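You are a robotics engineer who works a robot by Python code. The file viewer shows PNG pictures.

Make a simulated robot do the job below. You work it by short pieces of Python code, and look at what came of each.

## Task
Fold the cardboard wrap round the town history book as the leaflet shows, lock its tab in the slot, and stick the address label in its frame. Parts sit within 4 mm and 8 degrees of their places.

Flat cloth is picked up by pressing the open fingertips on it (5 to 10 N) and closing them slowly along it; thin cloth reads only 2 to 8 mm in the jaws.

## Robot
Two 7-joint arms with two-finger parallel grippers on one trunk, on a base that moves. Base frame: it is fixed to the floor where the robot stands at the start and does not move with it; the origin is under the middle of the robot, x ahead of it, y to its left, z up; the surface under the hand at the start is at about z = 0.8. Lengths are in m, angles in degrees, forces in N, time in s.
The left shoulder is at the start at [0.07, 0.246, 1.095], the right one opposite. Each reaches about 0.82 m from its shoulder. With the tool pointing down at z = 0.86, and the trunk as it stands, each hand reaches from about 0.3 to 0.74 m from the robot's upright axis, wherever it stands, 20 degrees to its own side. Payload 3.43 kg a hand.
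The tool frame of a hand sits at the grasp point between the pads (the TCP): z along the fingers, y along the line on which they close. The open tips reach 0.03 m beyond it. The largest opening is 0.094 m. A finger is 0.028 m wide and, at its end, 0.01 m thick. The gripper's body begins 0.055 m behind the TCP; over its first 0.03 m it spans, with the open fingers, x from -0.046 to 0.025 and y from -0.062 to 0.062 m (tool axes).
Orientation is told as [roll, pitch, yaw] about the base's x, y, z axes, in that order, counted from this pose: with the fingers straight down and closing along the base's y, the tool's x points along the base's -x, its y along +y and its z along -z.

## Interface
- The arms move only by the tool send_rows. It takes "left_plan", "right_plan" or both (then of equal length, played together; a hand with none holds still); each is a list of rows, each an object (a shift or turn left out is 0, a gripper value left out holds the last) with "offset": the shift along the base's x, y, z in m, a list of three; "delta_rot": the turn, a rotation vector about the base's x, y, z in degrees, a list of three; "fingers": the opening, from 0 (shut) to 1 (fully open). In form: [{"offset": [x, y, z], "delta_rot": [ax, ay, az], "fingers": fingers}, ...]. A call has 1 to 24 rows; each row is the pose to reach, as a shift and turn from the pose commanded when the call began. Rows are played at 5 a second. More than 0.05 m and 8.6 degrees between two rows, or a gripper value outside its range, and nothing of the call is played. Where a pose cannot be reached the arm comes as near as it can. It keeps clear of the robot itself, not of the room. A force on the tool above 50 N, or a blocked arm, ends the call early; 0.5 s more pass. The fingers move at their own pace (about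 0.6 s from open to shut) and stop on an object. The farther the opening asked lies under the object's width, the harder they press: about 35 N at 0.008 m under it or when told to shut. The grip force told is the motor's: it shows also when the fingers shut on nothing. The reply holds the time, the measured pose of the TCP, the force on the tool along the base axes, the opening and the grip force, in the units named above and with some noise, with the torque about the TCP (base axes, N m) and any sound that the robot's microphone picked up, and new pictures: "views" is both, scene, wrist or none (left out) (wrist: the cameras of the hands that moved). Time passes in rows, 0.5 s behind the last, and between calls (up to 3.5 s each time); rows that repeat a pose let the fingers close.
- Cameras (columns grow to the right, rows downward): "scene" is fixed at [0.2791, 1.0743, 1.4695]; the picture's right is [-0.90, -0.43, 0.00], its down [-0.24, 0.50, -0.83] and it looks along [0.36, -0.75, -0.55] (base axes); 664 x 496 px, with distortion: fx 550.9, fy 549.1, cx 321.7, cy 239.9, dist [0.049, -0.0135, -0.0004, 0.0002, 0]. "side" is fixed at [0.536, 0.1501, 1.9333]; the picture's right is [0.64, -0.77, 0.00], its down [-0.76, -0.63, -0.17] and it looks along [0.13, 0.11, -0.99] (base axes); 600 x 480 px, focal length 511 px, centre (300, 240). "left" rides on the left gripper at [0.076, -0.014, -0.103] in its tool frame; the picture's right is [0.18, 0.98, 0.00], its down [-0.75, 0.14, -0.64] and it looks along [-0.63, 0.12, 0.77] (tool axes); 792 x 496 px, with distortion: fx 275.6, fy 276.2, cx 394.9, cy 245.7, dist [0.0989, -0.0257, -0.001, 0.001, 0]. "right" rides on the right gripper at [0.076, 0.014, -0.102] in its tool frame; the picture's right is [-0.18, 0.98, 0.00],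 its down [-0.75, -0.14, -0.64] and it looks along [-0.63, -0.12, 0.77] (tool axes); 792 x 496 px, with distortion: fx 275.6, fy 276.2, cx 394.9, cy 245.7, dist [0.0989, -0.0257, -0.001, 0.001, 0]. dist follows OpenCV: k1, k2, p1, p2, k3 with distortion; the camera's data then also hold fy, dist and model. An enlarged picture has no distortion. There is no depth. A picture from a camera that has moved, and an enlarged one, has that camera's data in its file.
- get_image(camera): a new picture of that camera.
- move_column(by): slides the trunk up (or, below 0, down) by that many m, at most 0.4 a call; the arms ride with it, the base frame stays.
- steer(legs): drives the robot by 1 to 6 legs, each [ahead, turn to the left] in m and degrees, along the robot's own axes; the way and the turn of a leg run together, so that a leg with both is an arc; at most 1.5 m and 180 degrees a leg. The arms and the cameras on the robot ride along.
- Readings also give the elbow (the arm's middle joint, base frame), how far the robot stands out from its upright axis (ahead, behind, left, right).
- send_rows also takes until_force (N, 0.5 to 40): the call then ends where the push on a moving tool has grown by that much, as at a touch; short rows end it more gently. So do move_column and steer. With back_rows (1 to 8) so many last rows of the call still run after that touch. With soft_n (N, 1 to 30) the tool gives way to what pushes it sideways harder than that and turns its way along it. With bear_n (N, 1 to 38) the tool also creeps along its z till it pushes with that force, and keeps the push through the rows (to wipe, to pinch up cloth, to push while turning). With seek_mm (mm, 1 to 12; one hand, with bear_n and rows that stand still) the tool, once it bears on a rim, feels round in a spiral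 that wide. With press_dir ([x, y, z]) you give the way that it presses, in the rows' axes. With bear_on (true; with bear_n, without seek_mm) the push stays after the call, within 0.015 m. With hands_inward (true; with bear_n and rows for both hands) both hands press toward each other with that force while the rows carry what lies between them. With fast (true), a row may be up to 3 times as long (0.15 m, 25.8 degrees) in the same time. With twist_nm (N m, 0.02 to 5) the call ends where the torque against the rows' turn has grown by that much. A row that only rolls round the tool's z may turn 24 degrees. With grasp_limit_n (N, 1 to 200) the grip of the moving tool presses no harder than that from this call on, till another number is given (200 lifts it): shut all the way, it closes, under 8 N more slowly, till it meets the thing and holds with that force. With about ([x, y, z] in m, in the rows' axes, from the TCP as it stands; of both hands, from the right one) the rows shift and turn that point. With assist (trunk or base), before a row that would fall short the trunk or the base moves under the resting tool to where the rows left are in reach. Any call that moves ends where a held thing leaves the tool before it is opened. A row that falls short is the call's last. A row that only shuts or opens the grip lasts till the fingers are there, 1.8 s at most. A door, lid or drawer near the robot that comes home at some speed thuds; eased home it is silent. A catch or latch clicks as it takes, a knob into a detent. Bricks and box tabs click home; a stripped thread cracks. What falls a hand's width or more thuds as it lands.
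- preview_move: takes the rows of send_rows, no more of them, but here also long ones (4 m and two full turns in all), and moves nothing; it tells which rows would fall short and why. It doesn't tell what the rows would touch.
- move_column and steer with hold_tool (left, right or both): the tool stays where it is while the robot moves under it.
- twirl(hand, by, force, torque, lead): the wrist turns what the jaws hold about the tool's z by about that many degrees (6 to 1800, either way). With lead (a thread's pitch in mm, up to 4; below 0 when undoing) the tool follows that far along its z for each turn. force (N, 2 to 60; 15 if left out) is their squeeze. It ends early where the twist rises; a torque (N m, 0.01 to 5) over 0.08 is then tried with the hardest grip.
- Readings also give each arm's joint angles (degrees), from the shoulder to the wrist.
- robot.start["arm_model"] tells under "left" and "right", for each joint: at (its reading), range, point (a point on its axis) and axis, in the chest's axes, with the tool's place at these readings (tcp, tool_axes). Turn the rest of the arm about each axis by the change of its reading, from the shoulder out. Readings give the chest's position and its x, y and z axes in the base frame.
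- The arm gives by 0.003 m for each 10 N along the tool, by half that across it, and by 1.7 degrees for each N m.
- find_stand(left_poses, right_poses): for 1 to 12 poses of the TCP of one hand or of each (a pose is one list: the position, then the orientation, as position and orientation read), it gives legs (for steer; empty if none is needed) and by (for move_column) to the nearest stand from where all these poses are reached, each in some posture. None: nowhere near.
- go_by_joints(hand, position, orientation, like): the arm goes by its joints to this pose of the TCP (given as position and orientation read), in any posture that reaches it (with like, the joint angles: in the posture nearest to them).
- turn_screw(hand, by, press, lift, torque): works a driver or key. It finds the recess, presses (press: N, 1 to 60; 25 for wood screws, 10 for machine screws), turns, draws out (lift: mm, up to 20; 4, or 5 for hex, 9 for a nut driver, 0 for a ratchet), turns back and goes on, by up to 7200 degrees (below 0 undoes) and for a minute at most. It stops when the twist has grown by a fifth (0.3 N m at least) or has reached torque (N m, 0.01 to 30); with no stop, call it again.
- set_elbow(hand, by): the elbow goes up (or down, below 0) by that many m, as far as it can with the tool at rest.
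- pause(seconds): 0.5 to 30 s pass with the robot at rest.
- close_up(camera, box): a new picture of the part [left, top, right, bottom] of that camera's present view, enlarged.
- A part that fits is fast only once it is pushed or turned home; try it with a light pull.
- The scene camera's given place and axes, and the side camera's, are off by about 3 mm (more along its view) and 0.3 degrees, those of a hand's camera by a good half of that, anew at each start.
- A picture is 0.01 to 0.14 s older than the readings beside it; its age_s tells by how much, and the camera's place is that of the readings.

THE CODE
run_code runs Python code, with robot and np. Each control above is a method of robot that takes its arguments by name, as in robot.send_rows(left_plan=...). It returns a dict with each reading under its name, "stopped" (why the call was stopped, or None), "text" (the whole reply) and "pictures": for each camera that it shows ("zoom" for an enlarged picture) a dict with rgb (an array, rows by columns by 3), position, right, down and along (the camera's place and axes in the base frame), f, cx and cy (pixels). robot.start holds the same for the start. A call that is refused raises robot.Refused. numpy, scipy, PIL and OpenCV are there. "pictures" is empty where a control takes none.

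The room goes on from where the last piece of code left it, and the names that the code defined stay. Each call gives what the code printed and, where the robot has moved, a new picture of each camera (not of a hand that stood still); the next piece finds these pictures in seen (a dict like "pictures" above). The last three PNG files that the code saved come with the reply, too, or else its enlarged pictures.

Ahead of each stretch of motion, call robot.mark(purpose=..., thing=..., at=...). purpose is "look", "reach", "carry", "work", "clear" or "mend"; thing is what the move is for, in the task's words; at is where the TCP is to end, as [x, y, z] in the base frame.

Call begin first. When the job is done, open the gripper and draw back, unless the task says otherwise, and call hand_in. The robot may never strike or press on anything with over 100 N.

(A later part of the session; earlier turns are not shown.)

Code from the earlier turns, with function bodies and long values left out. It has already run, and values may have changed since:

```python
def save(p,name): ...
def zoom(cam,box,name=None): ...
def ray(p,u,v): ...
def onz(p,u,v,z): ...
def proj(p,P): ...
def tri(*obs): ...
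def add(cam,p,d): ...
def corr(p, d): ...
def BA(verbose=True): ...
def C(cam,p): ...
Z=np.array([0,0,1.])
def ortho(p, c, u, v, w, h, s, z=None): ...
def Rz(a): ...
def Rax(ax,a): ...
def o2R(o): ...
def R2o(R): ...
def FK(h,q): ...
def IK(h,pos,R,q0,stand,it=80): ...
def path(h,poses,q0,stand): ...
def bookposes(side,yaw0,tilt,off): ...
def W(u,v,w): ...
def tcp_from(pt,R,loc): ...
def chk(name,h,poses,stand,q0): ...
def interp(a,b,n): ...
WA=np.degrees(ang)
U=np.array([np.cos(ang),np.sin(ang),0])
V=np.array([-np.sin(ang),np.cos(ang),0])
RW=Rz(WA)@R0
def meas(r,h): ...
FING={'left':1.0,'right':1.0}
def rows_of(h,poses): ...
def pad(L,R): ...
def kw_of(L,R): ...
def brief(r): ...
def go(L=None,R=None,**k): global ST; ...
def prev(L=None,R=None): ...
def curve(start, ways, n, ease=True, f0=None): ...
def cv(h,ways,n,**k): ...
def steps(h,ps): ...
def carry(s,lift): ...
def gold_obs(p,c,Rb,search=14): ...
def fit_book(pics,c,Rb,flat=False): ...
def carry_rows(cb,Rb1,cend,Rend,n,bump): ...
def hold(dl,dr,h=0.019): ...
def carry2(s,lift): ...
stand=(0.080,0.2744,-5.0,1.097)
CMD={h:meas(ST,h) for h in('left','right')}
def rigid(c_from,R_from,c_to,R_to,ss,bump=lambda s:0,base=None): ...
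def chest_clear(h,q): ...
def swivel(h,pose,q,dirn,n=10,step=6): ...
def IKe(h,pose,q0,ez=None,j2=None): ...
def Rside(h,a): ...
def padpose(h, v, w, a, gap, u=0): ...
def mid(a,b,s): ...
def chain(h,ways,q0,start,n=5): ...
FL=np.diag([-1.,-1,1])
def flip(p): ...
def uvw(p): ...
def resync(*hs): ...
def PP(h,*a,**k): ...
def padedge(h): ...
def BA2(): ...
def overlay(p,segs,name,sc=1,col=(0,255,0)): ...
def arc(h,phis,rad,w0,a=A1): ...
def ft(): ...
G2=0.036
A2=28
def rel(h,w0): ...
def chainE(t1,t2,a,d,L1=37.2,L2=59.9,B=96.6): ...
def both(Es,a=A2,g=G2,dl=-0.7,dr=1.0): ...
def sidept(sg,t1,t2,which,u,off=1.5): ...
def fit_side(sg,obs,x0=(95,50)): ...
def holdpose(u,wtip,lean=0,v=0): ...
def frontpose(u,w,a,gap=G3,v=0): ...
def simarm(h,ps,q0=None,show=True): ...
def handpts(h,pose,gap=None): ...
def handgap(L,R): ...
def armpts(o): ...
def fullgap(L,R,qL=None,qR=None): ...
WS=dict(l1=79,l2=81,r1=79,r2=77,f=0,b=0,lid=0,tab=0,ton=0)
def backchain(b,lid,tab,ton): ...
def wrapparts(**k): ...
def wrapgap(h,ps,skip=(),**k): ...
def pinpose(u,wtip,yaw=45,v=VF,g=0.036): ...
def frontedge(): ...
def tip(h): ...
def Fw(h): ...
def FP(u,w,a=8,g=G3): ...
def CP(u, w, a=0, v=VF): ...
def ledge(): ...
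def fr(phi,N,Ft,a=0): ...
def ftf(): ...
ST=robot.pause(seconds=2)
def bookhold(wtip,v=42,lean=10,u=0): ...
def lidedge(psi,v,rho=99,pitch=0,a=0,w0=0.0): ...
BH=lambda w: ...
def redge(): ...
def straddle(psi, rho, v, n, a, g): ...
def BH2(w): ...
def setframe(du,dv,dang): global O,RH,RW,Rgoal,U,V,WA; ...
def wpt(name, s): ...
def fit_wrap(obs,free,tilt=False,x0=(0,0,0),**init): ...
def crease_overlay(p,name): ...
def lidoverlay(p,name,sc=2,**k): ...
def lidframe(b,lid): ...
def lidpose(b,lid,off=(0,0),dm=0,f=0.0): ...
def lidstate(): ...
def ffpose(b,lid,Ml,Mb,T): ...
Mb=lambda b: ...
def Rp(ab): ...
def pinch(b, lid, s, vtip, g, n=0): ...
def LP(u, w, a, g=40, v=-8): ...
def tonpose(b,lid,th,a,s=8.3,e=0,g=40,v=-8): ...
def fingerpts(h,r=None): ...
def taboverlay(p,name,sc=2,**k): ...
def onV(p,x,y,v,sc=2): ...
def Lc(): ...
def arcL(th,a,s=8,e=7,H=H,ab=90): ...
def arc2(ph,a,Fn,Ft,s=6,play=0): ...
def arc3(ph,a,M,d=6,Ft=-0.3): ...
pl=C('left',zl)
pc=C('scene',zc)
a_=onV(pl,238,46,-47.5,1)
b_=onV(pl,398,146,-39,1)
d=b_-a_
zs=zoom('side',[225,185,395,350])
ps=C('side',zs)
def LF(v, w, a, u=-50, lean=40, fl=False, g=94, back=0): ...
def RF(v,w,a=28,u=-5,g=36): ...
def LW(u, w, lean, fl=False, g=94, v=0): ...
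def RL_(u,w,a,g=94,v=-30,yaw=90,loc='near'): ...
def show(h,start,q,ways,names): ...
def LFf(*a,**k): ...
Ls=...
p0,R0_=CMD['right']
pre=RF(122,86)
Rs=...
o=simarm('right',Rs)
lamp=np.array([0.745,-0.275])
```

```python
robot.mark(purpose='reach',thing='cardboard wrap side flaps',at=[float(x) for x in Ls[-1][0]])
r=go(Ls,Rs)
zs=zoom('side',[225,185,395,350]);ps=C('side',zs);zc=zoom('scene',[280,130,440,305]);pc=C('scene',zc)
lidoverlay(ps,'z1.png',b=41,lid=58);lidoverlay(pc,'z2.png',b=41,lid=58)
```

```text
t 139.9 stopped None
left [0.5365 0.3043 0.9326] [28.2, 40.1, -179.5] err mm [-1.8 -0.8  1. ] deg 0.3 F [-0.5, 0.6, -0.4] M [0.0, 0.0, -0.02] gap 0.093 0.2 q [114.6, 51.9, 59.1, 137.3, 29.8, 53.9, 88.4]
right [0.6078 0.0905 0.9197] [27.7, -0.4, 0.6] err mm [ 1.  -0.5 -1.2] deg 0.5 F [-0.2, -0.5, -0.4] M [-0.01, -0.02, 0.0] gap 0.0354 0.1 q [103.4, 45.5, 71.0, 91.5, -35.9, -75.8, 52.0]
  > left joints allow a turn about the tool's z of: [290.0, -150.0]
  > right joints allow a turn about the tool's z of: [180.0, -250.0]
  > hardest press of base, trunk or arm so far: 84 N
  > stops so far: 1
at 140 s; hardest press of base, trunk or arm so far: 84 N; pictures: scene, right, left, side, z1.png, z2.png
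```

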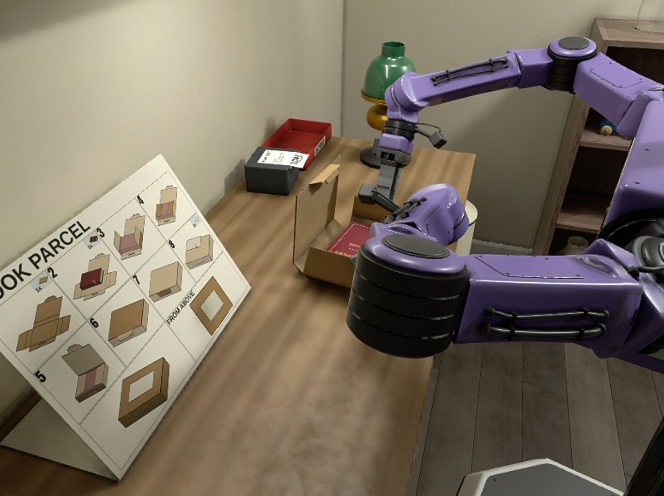

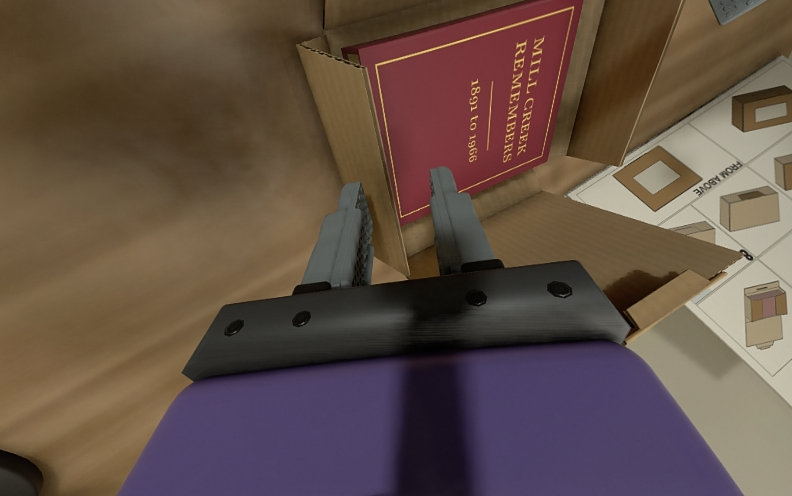

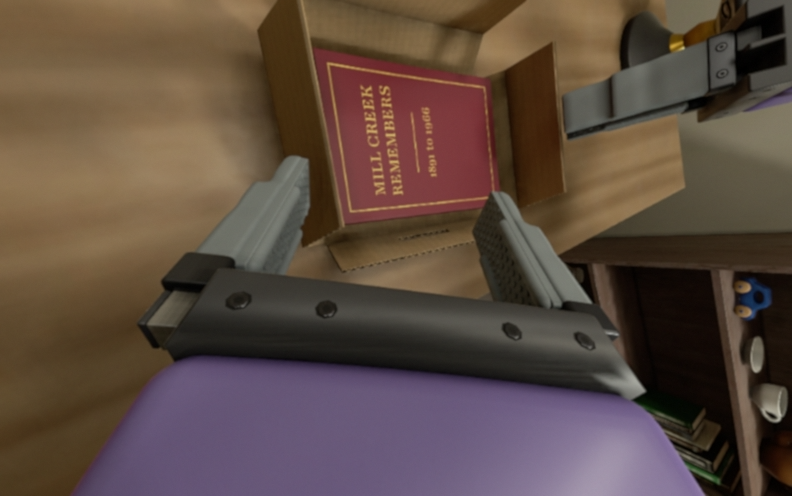

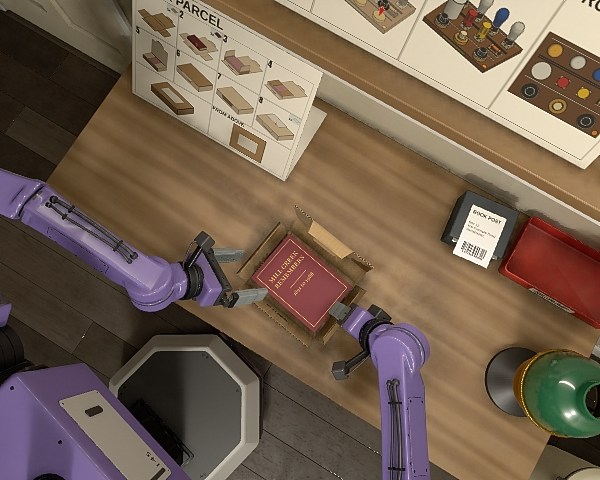

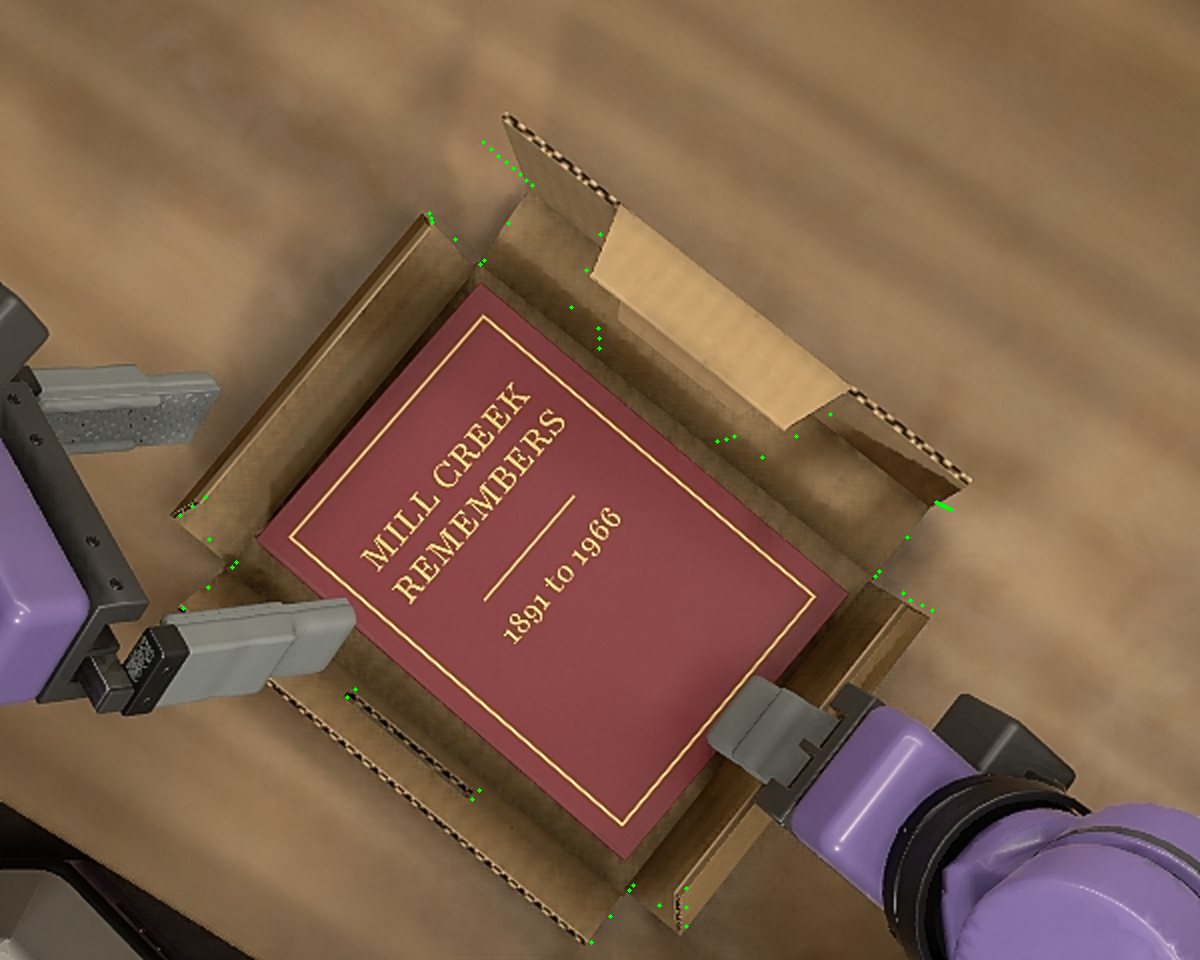

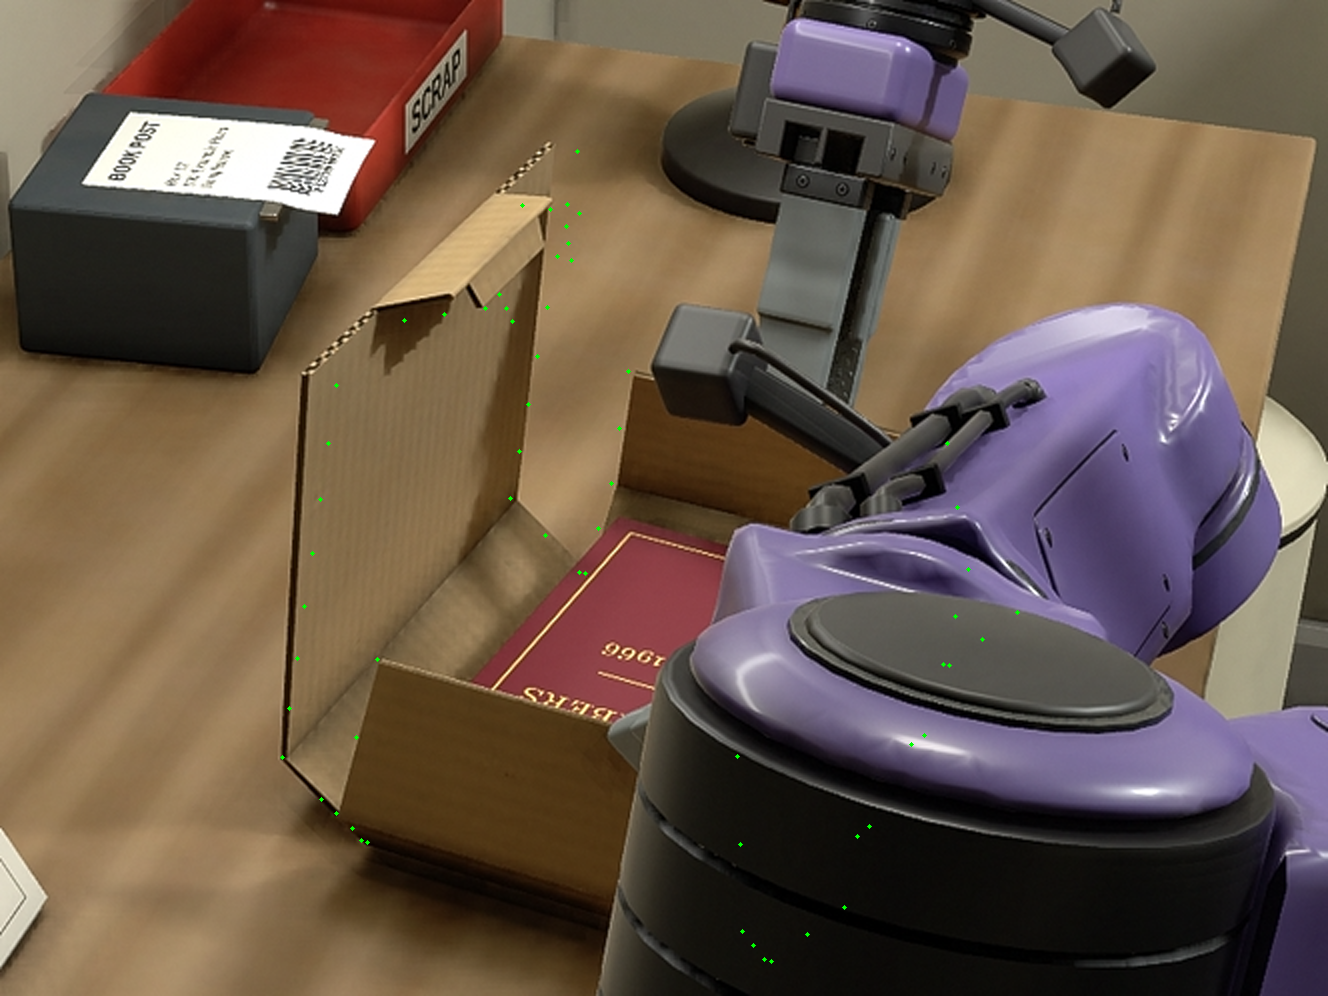

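```python
def ob(p,d,sc=2): return [(p,n,(np.array(q)+.5)/sc-.5) for n,q in d.items()]
obs=ob(ps,dict(b_end_L=(505,117),b_end_R=(968,481),b_tab0_L=(621,205),b_tab0_R=(850,388),b_tab_L=(592,275),b_tab_R=(787,428),b_hinge_L=(530,190),l_tip_B=(428,214),l_tip_F=(174,516),r_tip_F=(678,893),r_mid_F=(680,932),r_mid_B=(929,616),f_top_R=(585,941),f_slot1_L=(349,693),f_slot1_R=(471,797)))
obs+=ob(pc,dict(b_end_L=(305,375),b_end_R=(550,144),b_hinge_L=(285,759),b_hinge_R=(518,500),b_tab0_L=(377,309),b_tab_L=(450,297),l_tip_B=(380,660),r_tip_B=(633,373)))
x,s=fit_wrap(obs,['b','lid','tab'])
setframe(x[0],x[1],x[2]);WS.update(b=s['b'],lid=s['lid'],tab=s['tab'])
cb,Rb_=fit_book([ps],W(0,0,34.1),Rz(WA+88),flat=True);print(uvw(cb),WA)
lidoverlay(ps,'z1.png');lidoverlay(pc,'z2.png')
```

```text
du,dv,yaw,roll,pitch,dz [-1.8  0.7 -0.2 -0.  -0.  -0. ] {'b': 40.5, 'lid': 53.8, 'tab': 69.4} res [-1 -1  1  1  0  1  0  0  0  1 -2  0  0 -1  0  5 13 -9  1 -1  0 -1 -1 -1
  0  2 -3  3 -2  2  0  0  0  0  0  0 -2  0 -2  0  1 -1  0  0  0  0]
n [93] rms 0.25 [0.6082 0.2111 0.8341] [ 0.0001  0.0001 88.7132]
[-0.5 -0.7 34.1] 0.34238604944150514
at 140 s; hardest press of base, trunk or arm so far: 84 N; pictures: z1.png, z2.png
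```

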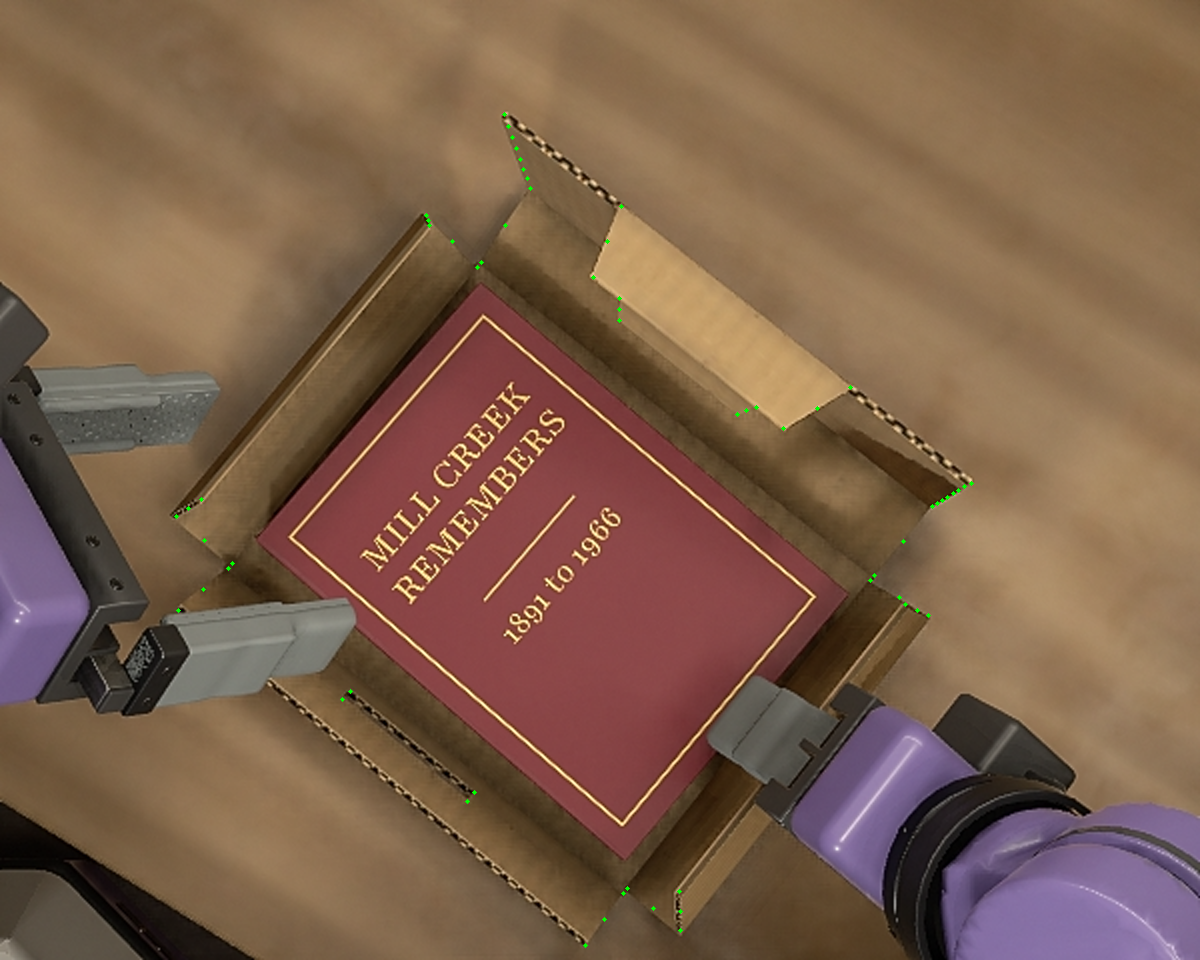

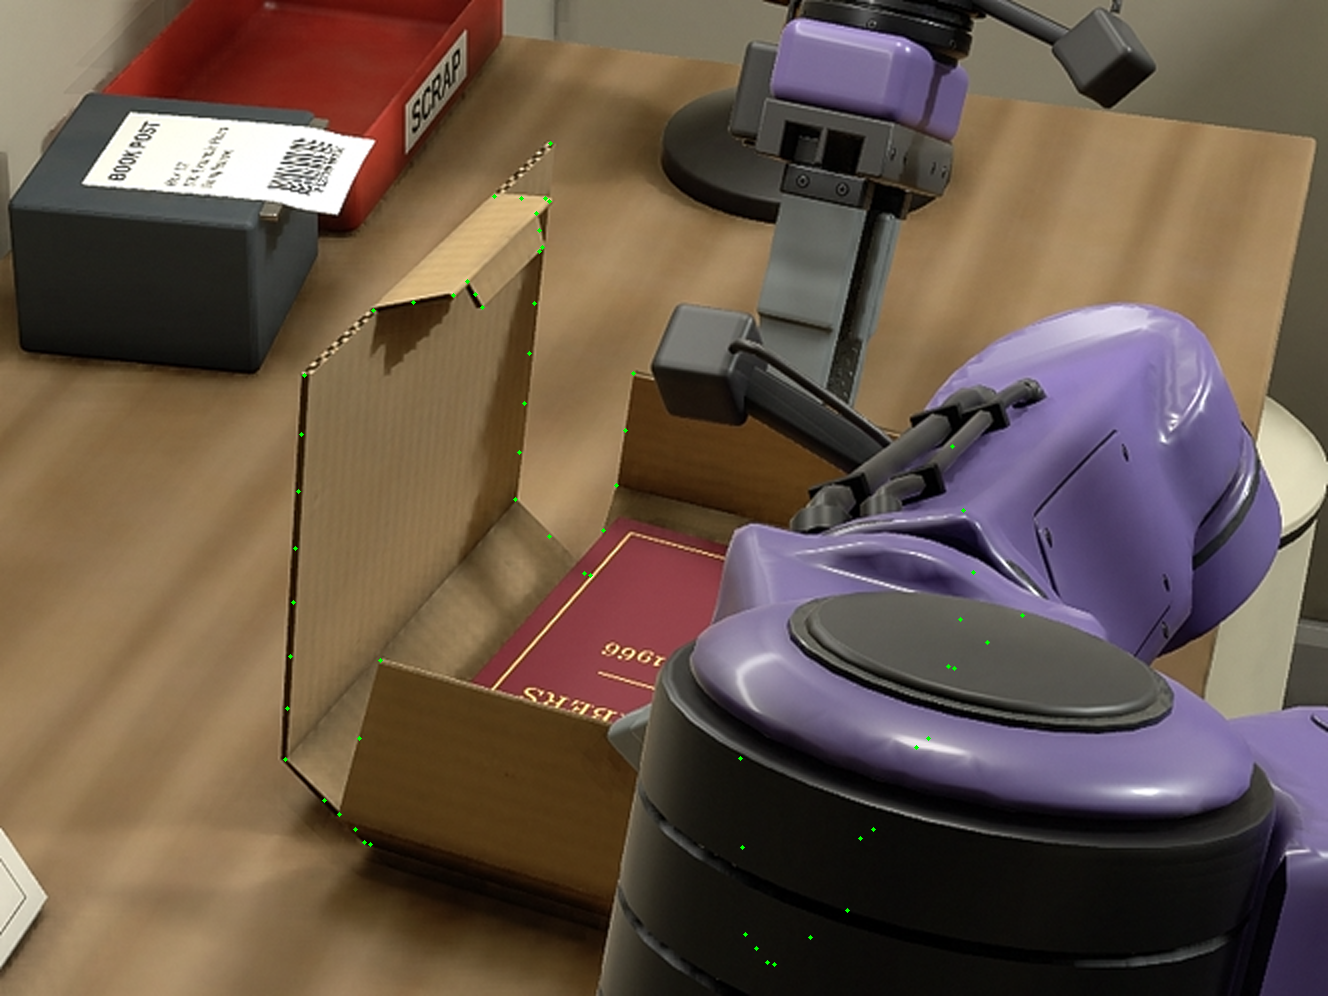

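```python
def flapQ(t1,t2,s):
    t1r,ph=np.radians([t1,t1+t2]);M=np.array([96.6+37.2*np.cos(t1r),1.5+37.2*np.sin(t1r)])
    t=np.array([np.cos(ph),np.sin(ph)]);n=np.array([np.sin(ph),-np.cos(ph)]);return M+s*t+1.5*n,t,n
def Lflap(t1,t2,a,e=0,u=-50):
    R_=Rax(V,-40)@Rax(U,-a)@RW;y=R_[:,1]@np.array([V,Z]).T
    q,t,n=flapQ(t1,t2,49)
    if y@n<0:
        q=flapQ(t1,t2,41)[0]-e*n;return LFf(q[0]+0.8,q[1]-1.0,a,u=u+1.8+8*R_[:,1]@U,g=93,back=8)[:2]+(1.0,)
    q=q-e*n;return LFf(q[0]+0.8,q[1]-1.0,a,u=u+1.8,g=93)[:2]+(1.0,)
def Rflap(t1,t2,e=0):
    q=chainE(t1,t2,28,11);n=flapQ(t1,t2,49)[2];q=q-e*n;return RF(q[0]-0.5,q[1]+1.2)
ss=np.r_[0,0.06,np.linspace(0.15,0.9,9),0.96,1.0]
T1=51+41*ss**0.85;T2=51+39*ss;AA=np.interp(ss,[0,0.5,0.75,1],[28,26,20,14])
Ls=[LFf(117,81,28,u=-48)]+[Lflap(a,b,c,e=2.2*s_) for a,b,c,s_ in zip(T1,T2,AA,ss)]
Rs=[RF(117,82)]+[Rflap(a,b,e=1.8*s_) for a,b,s_ in zip(T1,T2,ss)]
print(steps('left',Ls),steps('right',Rs));fullgap(Ls,Rs)
for i in(1,4,7,10,13):
    k=dict(l1=T1[i-1],l2=T2[i-1],r1=T1[i-1],r2=T2[i-1]);print(np.round([T1[i-1],T2[i-1]]),end=' ');wrapgap('left',[Ls[i]],skip=('lflap',),**k);print('         ',end='');wrapgap('right',[Rs[i]],skip=('rflap',),**k)
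wrapgap('right',Rs,skip=('rflap','rwall','book','lflap'));prev(Ls,Rs)
print([uvw(p[0]).tolist() for p in Ls])
```

```text
(np.float64(0.0094), np.float64(2.3)) (np.float64(0.0089), np.float64(0.2))
left chest 0.063 err 0.0002 [108.  20.  61. 120.  26.  74.  97.] elbow [0.45 0.56 1.17] wrist [0.43 0.27 1.02]
right chest 0.08 err 0.0001 [ 99.  35.  70.  91. -42. -66.  56.] elbow [ 0.37 -0.14  1.13] wrist [0.6  0.08 1.05]
gap [112, 102, 88, 72, 58, 47, 40, 34, 31, 29, 27, 27, 27, 25]
[51. 51.] left lw41
         right rw43
[63. 61.] left bo37
         right ta31
[75. 71.] left bo25
         right to25
[85. 82.] left bo10
         right bo14
[92. 90.] left bo0
         right bo4
right li52 ta48 ta43 ta36 ta31 ta29 ta28 to25 ta23 ta21 ta20 ta20 ta20 ta20
every row is in reach
[[-69.3, 89.6, 126.6], [-69.3, 85.1, 123.0], [-69.2, 77.8, 123.2], [-69.1, 68.5, 122.1], [-69.0, 59.8, 120.0], [-68.9, 51.8, 116.9], [-68.8, 44.5, 113.1], [-68.5, 37.6, 108.3], [-67.7, 30.3, 102.5], [-66.9, 23.8, 96.1], [-66.1, 18.4, 89.6], [-65.2, 13.7, 83.3], [-64.6, 11.1, 79.1], [-64.2, 9.5, 76.3]]
at 140 s; hardest press of base, trunk or arm so far: 84 N; pictures: scene, side
```

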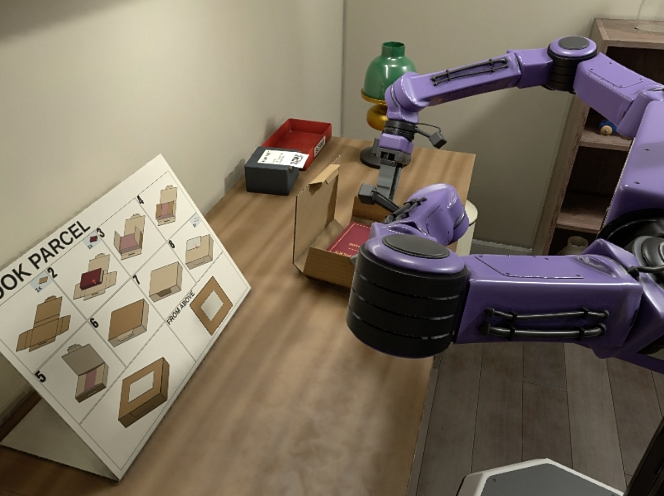

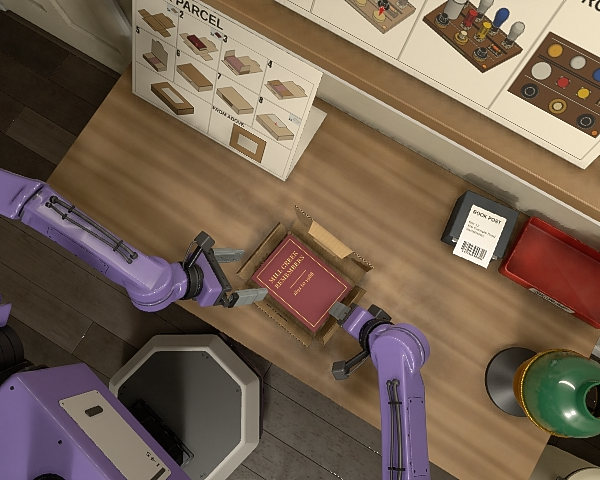

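```python
robot.mark(purpose='work',thing='cardboard wrap side flaps',at=[float(x) for x in Ls[-1][0]])
r=go(Ls,Rs);print(Fw('left'),Fw('right'))
WS.update(l1=92,l2=90,r1=92,r2=90)
zs=zoom('side',[225,185,395,350]);ps=C('side',zs);zc=zoom('scene',[280,130,440,305]);pc=C('scene',zc)
lidoverlay(ps,'z1.png');lidoverlay(pc,'z2.png')
```

```text
t 143.2 stopped None
left [0.5427 0.2214 0.8784] [13.3, 40.3, 180.1] err mm [-1.8  0.4  2.1] deg 0.6 F [1.6, -0.6, 3.0] M [0.15, -0.13, -0.09] gap 0.0932 0.0 q [108.6, 19.8, 61.3, 120.7, 26.3, 74.9, 97.0]
right [0.6038 0.1662 0.8777] [27.9, -0.3, 0.2] err mm [-0.2 -0.3 -0.2] deg 0.3 F [1.6, -0.8, 2.3] M [-0.05, -0.03, -0.06] gap 0.0357 0.1 q [100.0, 35.4, 69.0, 90.8, -41.8, -65.0, 55.5]
  > left joints allow a turn about the tool's z of: [160.0, -170.0]
  > right joints allow a turn about the tool's z of: [180.0, -250.0]
  > hardest press of base, trunk or arm so far: 84 N
  > stops so far: 1
[ 1.6 -0.6  3. ] [ 1.6 -0.8  2.3]
at 143 s; hardest press of base, trunk or arm so far: 84 N; pictures: scene, right, left, side, z1.png, z2.png
```

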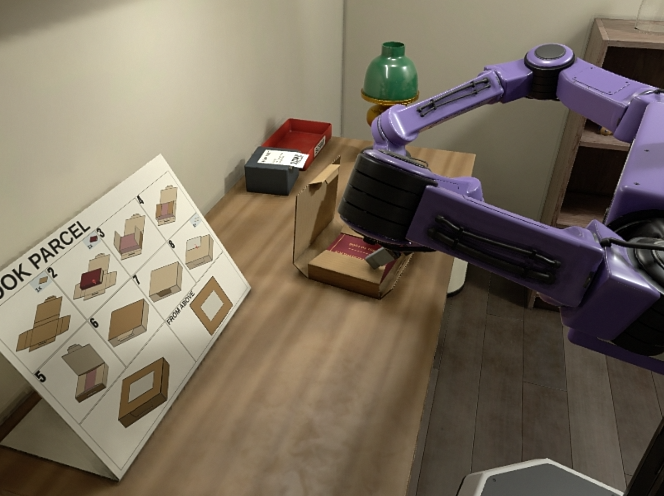

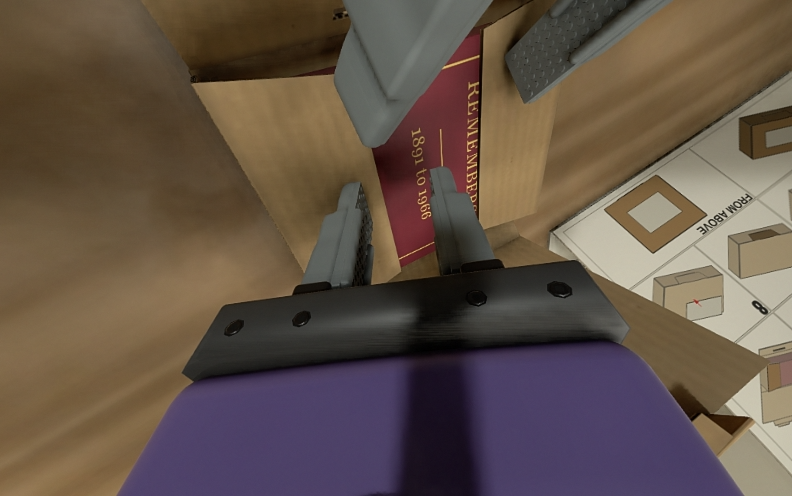

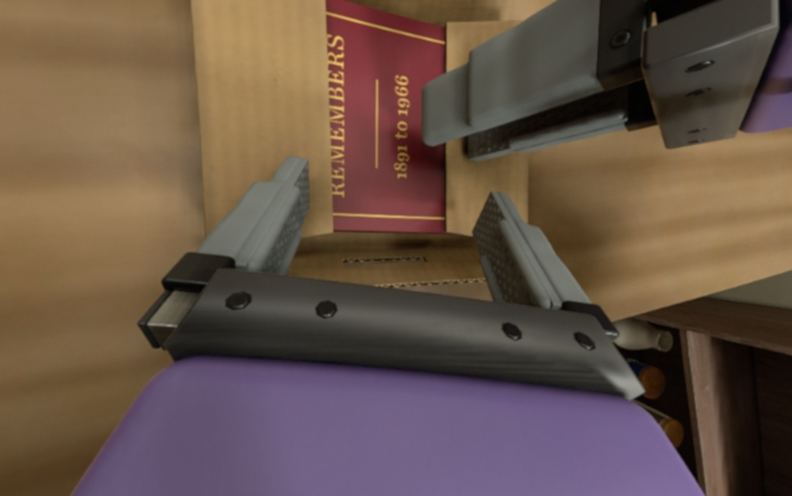

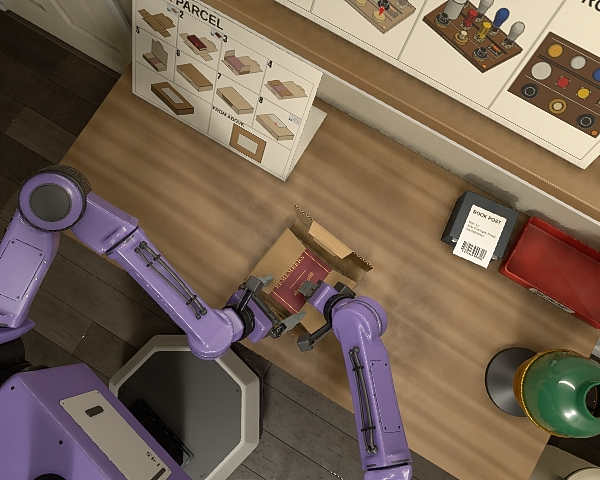

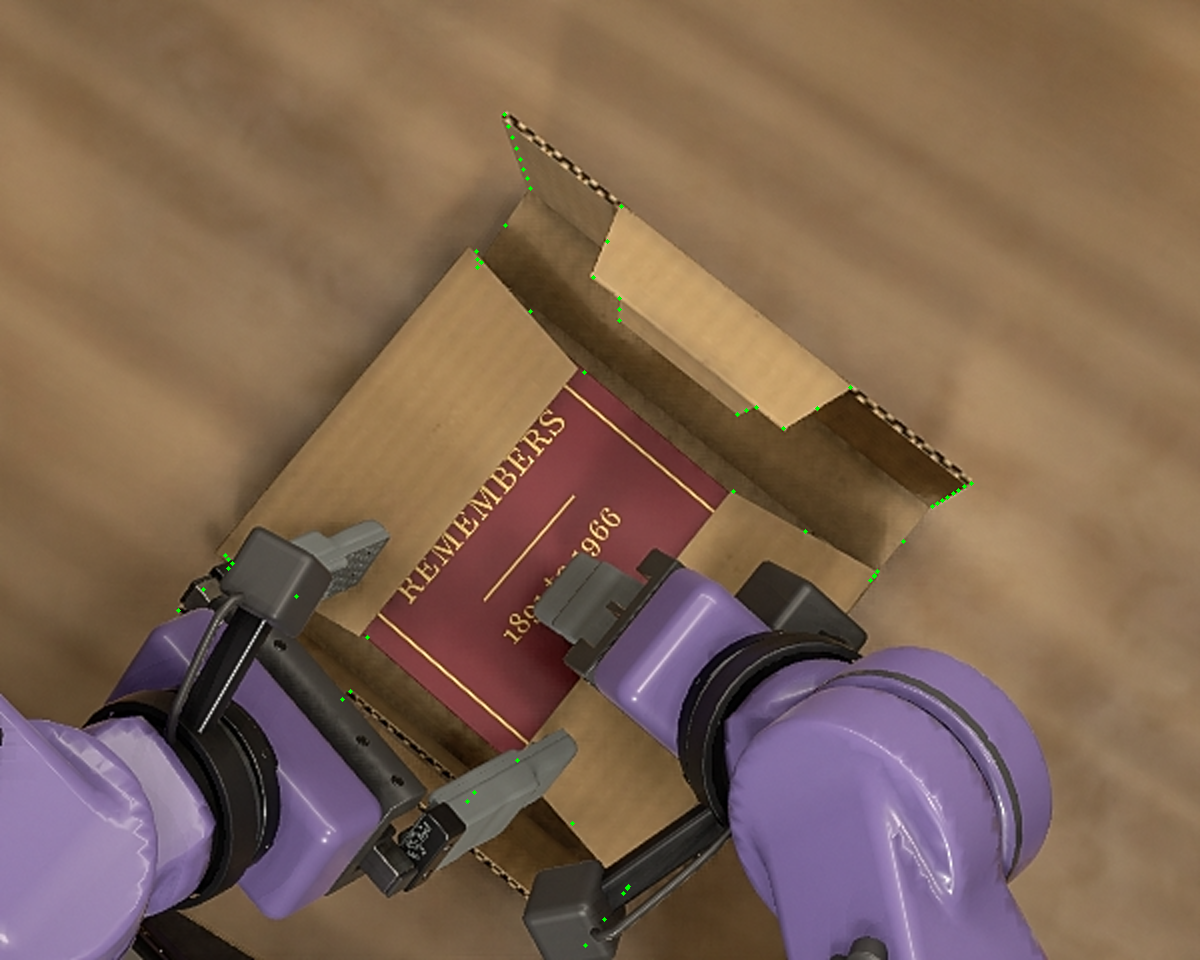

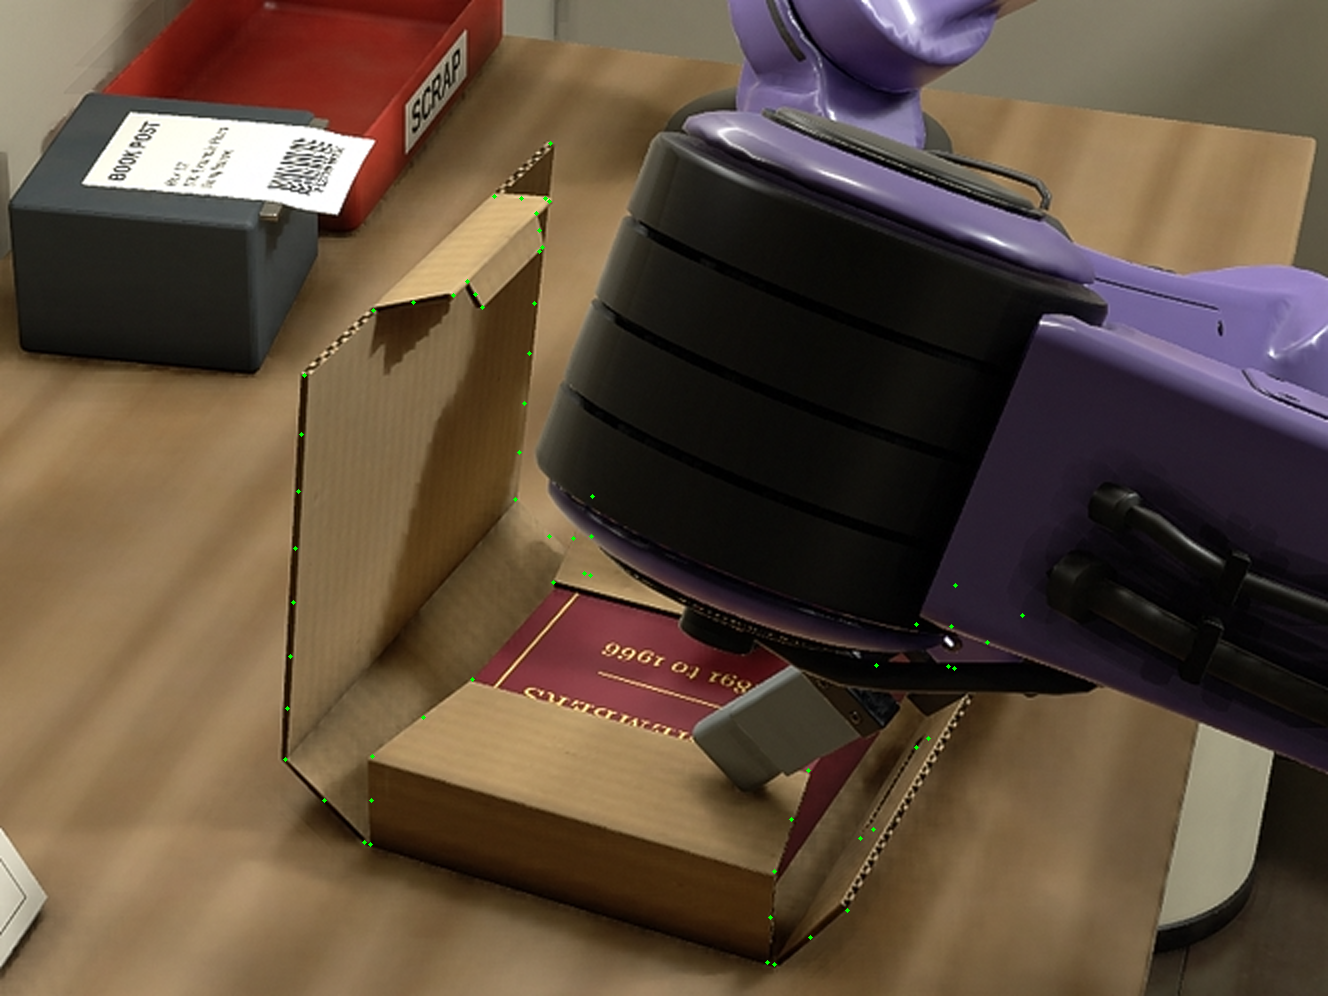

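```python
pL,RL=CMD['left'];loc=np.array([-0.013,-(0.0465+0.008),0.03]);piv=pL+RL@loc;print('pivot',uvw(piv),uvw(meas(ST,'left')[0]+meas(ST,'left')[1]@loc))
def Lhold(a,dw,du=0,dv=0,lean=40):
    R_=Rax(V,-lean)@Rax(U,-a)@RW@FL;return (tcp_from(piv+(Z*dw+U*du+V*dv)/1000,R_,loc),R_,1.0)
Ls=[Lhold(a,dw,du,dv) for a,dw,du,dv in((11,0,0,0),(7.5,0,0.2,-.2),(4,0,0.4,-.4),(1.5,-0.5,0.5,-.6),(0,-2,0.6,-.8),(0,-3.5,0.6,-1))]
print([uvw(Ls[-1][0]+Ls[-1][1]@np.array([-0.013,y,0.03])) for y in(-0.0465,0.0465)])
def RN(u,w,a,g,v=-30,y=None):
    # right hand from above, closing along U; y: which point of the tips is put at u,w (default: near finger's back corner)
    R_=Rax(V,-a)@Rz(90)@RW;y=g/2+10 if y is None else y
    return (tcp_from(W(u,v,w),R_,[0,y/1000,0.03]),R_,min(1.0,g/93))
def lidpt(b,lid,x,n=1.5):
    c=backchain(b,lid,0,0)[1];a=np.radians(b+lid);return c+x*np.array([np.cos(a),np.sin(a)])+n*np.array([np.sin(a),-np.cos(a)])
q=lidpt(40.5,53.8,107);print(q)
pR,RR=CMD['right'];end=RN(q[0]+16,q[1]+1,10,10)
Rs=[(pR,RR,FING['right'])]*5+curve((pR,RR),[(pR+Z*0.015-V*0.008+U*0.003,RR,0.36),(W(25,-105,130),mid(RR,end[1],0.25),0.25),(W(105,-128,163),mid(RR,end[1],0.68),0.12),(W(128,-80,168),mid(RR,end[1],0.9),0.11),end],17,f0=FING['right'])
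print(steps('left',Ls),steps('right',Rs));fullgap(Ls,Rs);wrapgap('right',Rs[4:],skip=('rflap','book'));wrapgap('left',Ls,skip=('rflap','lflap','book'));prev(Ls,Rs)
o=simarm('right',Rs)
print('lamp',min(min(np.linalg.norm(handpts('right',p)[:,:2]-lamp,axis=1).min(),np.linalg.norm(armpts(x)[:,:2]-lamp,axis=1).min()-0.06)-0.08 for p,x in zip(Rs,o)))
```

```text
pivot [-47.   55.2  35.5] [-48.7  56.   38.2]
[array([-46.4,  46.2,  32. ]), array([-46.4, -46.8,  32. ])]
[100.4414 134.4191]
(np.float64(0.004), np.float64(3.5)) (np.float64(0.0253), np.float64(6.3))
left chest 0.045 err 0.0001 [109.   7.  60. 110.  34.  86.  93.] elbow [0.45 0.5  1.18] wrist [0.43 0.21 1.01]
right chest 0.04 err 0.0 [100.   4.  80.  46. -52. -99. -23.] elbow [0.42 0.01 1.14] wrist [0.7  0.18 1.15]
gap [21, 15, 11, 10, 8, 14, 33, 43, 52, 63, 77, 92, 107, 116, 124, 128, 128, 124, 117, 108, 95, 86]
right ta20 ta18 to23 ta24 ta28 li24 li20 li21 li22 li16 li9 li6 li2 li3 li4 li4 li4 li3
left lw26 lw27 lw29 lw30 rw30 rw29
every row is in reach
right chest 0.04 err 0.0 [100.   4.  80.  46. -52. -99. -23.] elbow [0.42 0.01 1.14] wrist [0.7  0.18 1.15]
lamp 0.17229158064077876
at 143 s; hardest press of base, trunk or arm so far: 84 N; pictures: scene, side
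```

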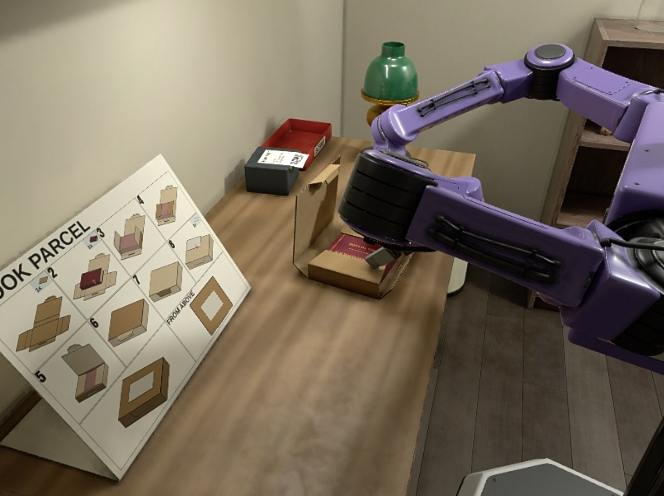

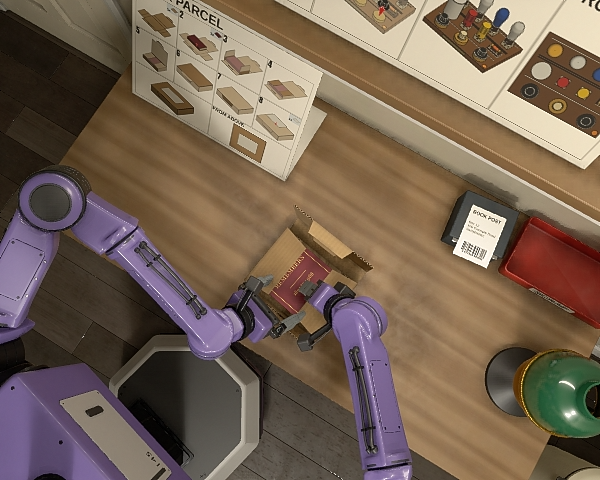

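```python
end=RN(q[0]+21,q[1]+1,10,10)
Rs=[(pR,RR,FING['right'])]*5+curve((pR,RR),[(pR+Z*0.015-V*0.008+U*0.003,RR,0.36),(W(25,-110,130),mid(RR,end[1],0.25),0.25),(W(110,-136,163),mid(RR,end[1],0.68),0.12),(W(135,-85,168),mid(RR,end[1],0.9),0.11),end],17,f0=FING['right'])
print(steps('right',Rs));wrapgap('right',Rs[4:],skip=('rflap','book'));o=simarm('right',Rs)
robot.mark(purpose='reach',thing='cardboard wrap lid',at=[float(x) for x in Rs[-1][0]])
r=go(Ls,Rs);print(Fw('left'),Fw('right'))
zs=zoom('side',[225,185,395,350]);ps=C('side',zs);zc=zoom('scene',[280,130,440,305]);pc=C('scene',zc)
lidoverlay(ps,'z1.png');lidoverlay(pc,'z2.png')
```

```text
(np.float64(0.0279), np.float64(6.3))
right ta20 ta18 to23 ta25 ta30 li26 li23 li23 li26 li18 li13 li12 li11 li11 li11 li11 li9 li8
right chest 0.038 err 0.0 [100.   2.  80.  43. -51. -99. -25.] elbow [0.42 0.02 1.14] wrist [0.71 0.18 1.15]
t 148.9 stopped None
left [0.5509 0.2112 0.8687] [-0.2, 40.5, -179.9] err mm [-2.1  0.   5.3] deg 0.5 F [-2.0, 0.8, 11.6] M [0.04, -0.04, -0.13] gap 0.0929 0.2 q [110.0, 7.4, 60.7, 110.6, 34.3, 86.7, 92.5]
right [0.7421 0.1807 0.965 ] [-9.9, -0.2, 90.4] err mm [ 2.2 -1.9 -2.6] deg 0.2 F [0.5, -0.6, 0.0] M [0.01, -0.01, -0.01] gap 0.0105 0.0 q [100.2, 1.3, 79.0, 40.6, -50.0, -99.2, -26.4]
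  > left joints allow a turn about the tool's z of: [180.0, -170.0]
  > right joints allow a turn about the tool's z of: [210.0, -150.0]
  > hardest press of base, trunk or arm so far: 84 N
  > stops so far: 1
[-2.   0.8 11.6] [ 0.5 -0.6  0. ]
at 149 s; hardest press of base, trunk or arm so far: 84 N; pictures: scene, right, left, side, z1.png, z2.png
```

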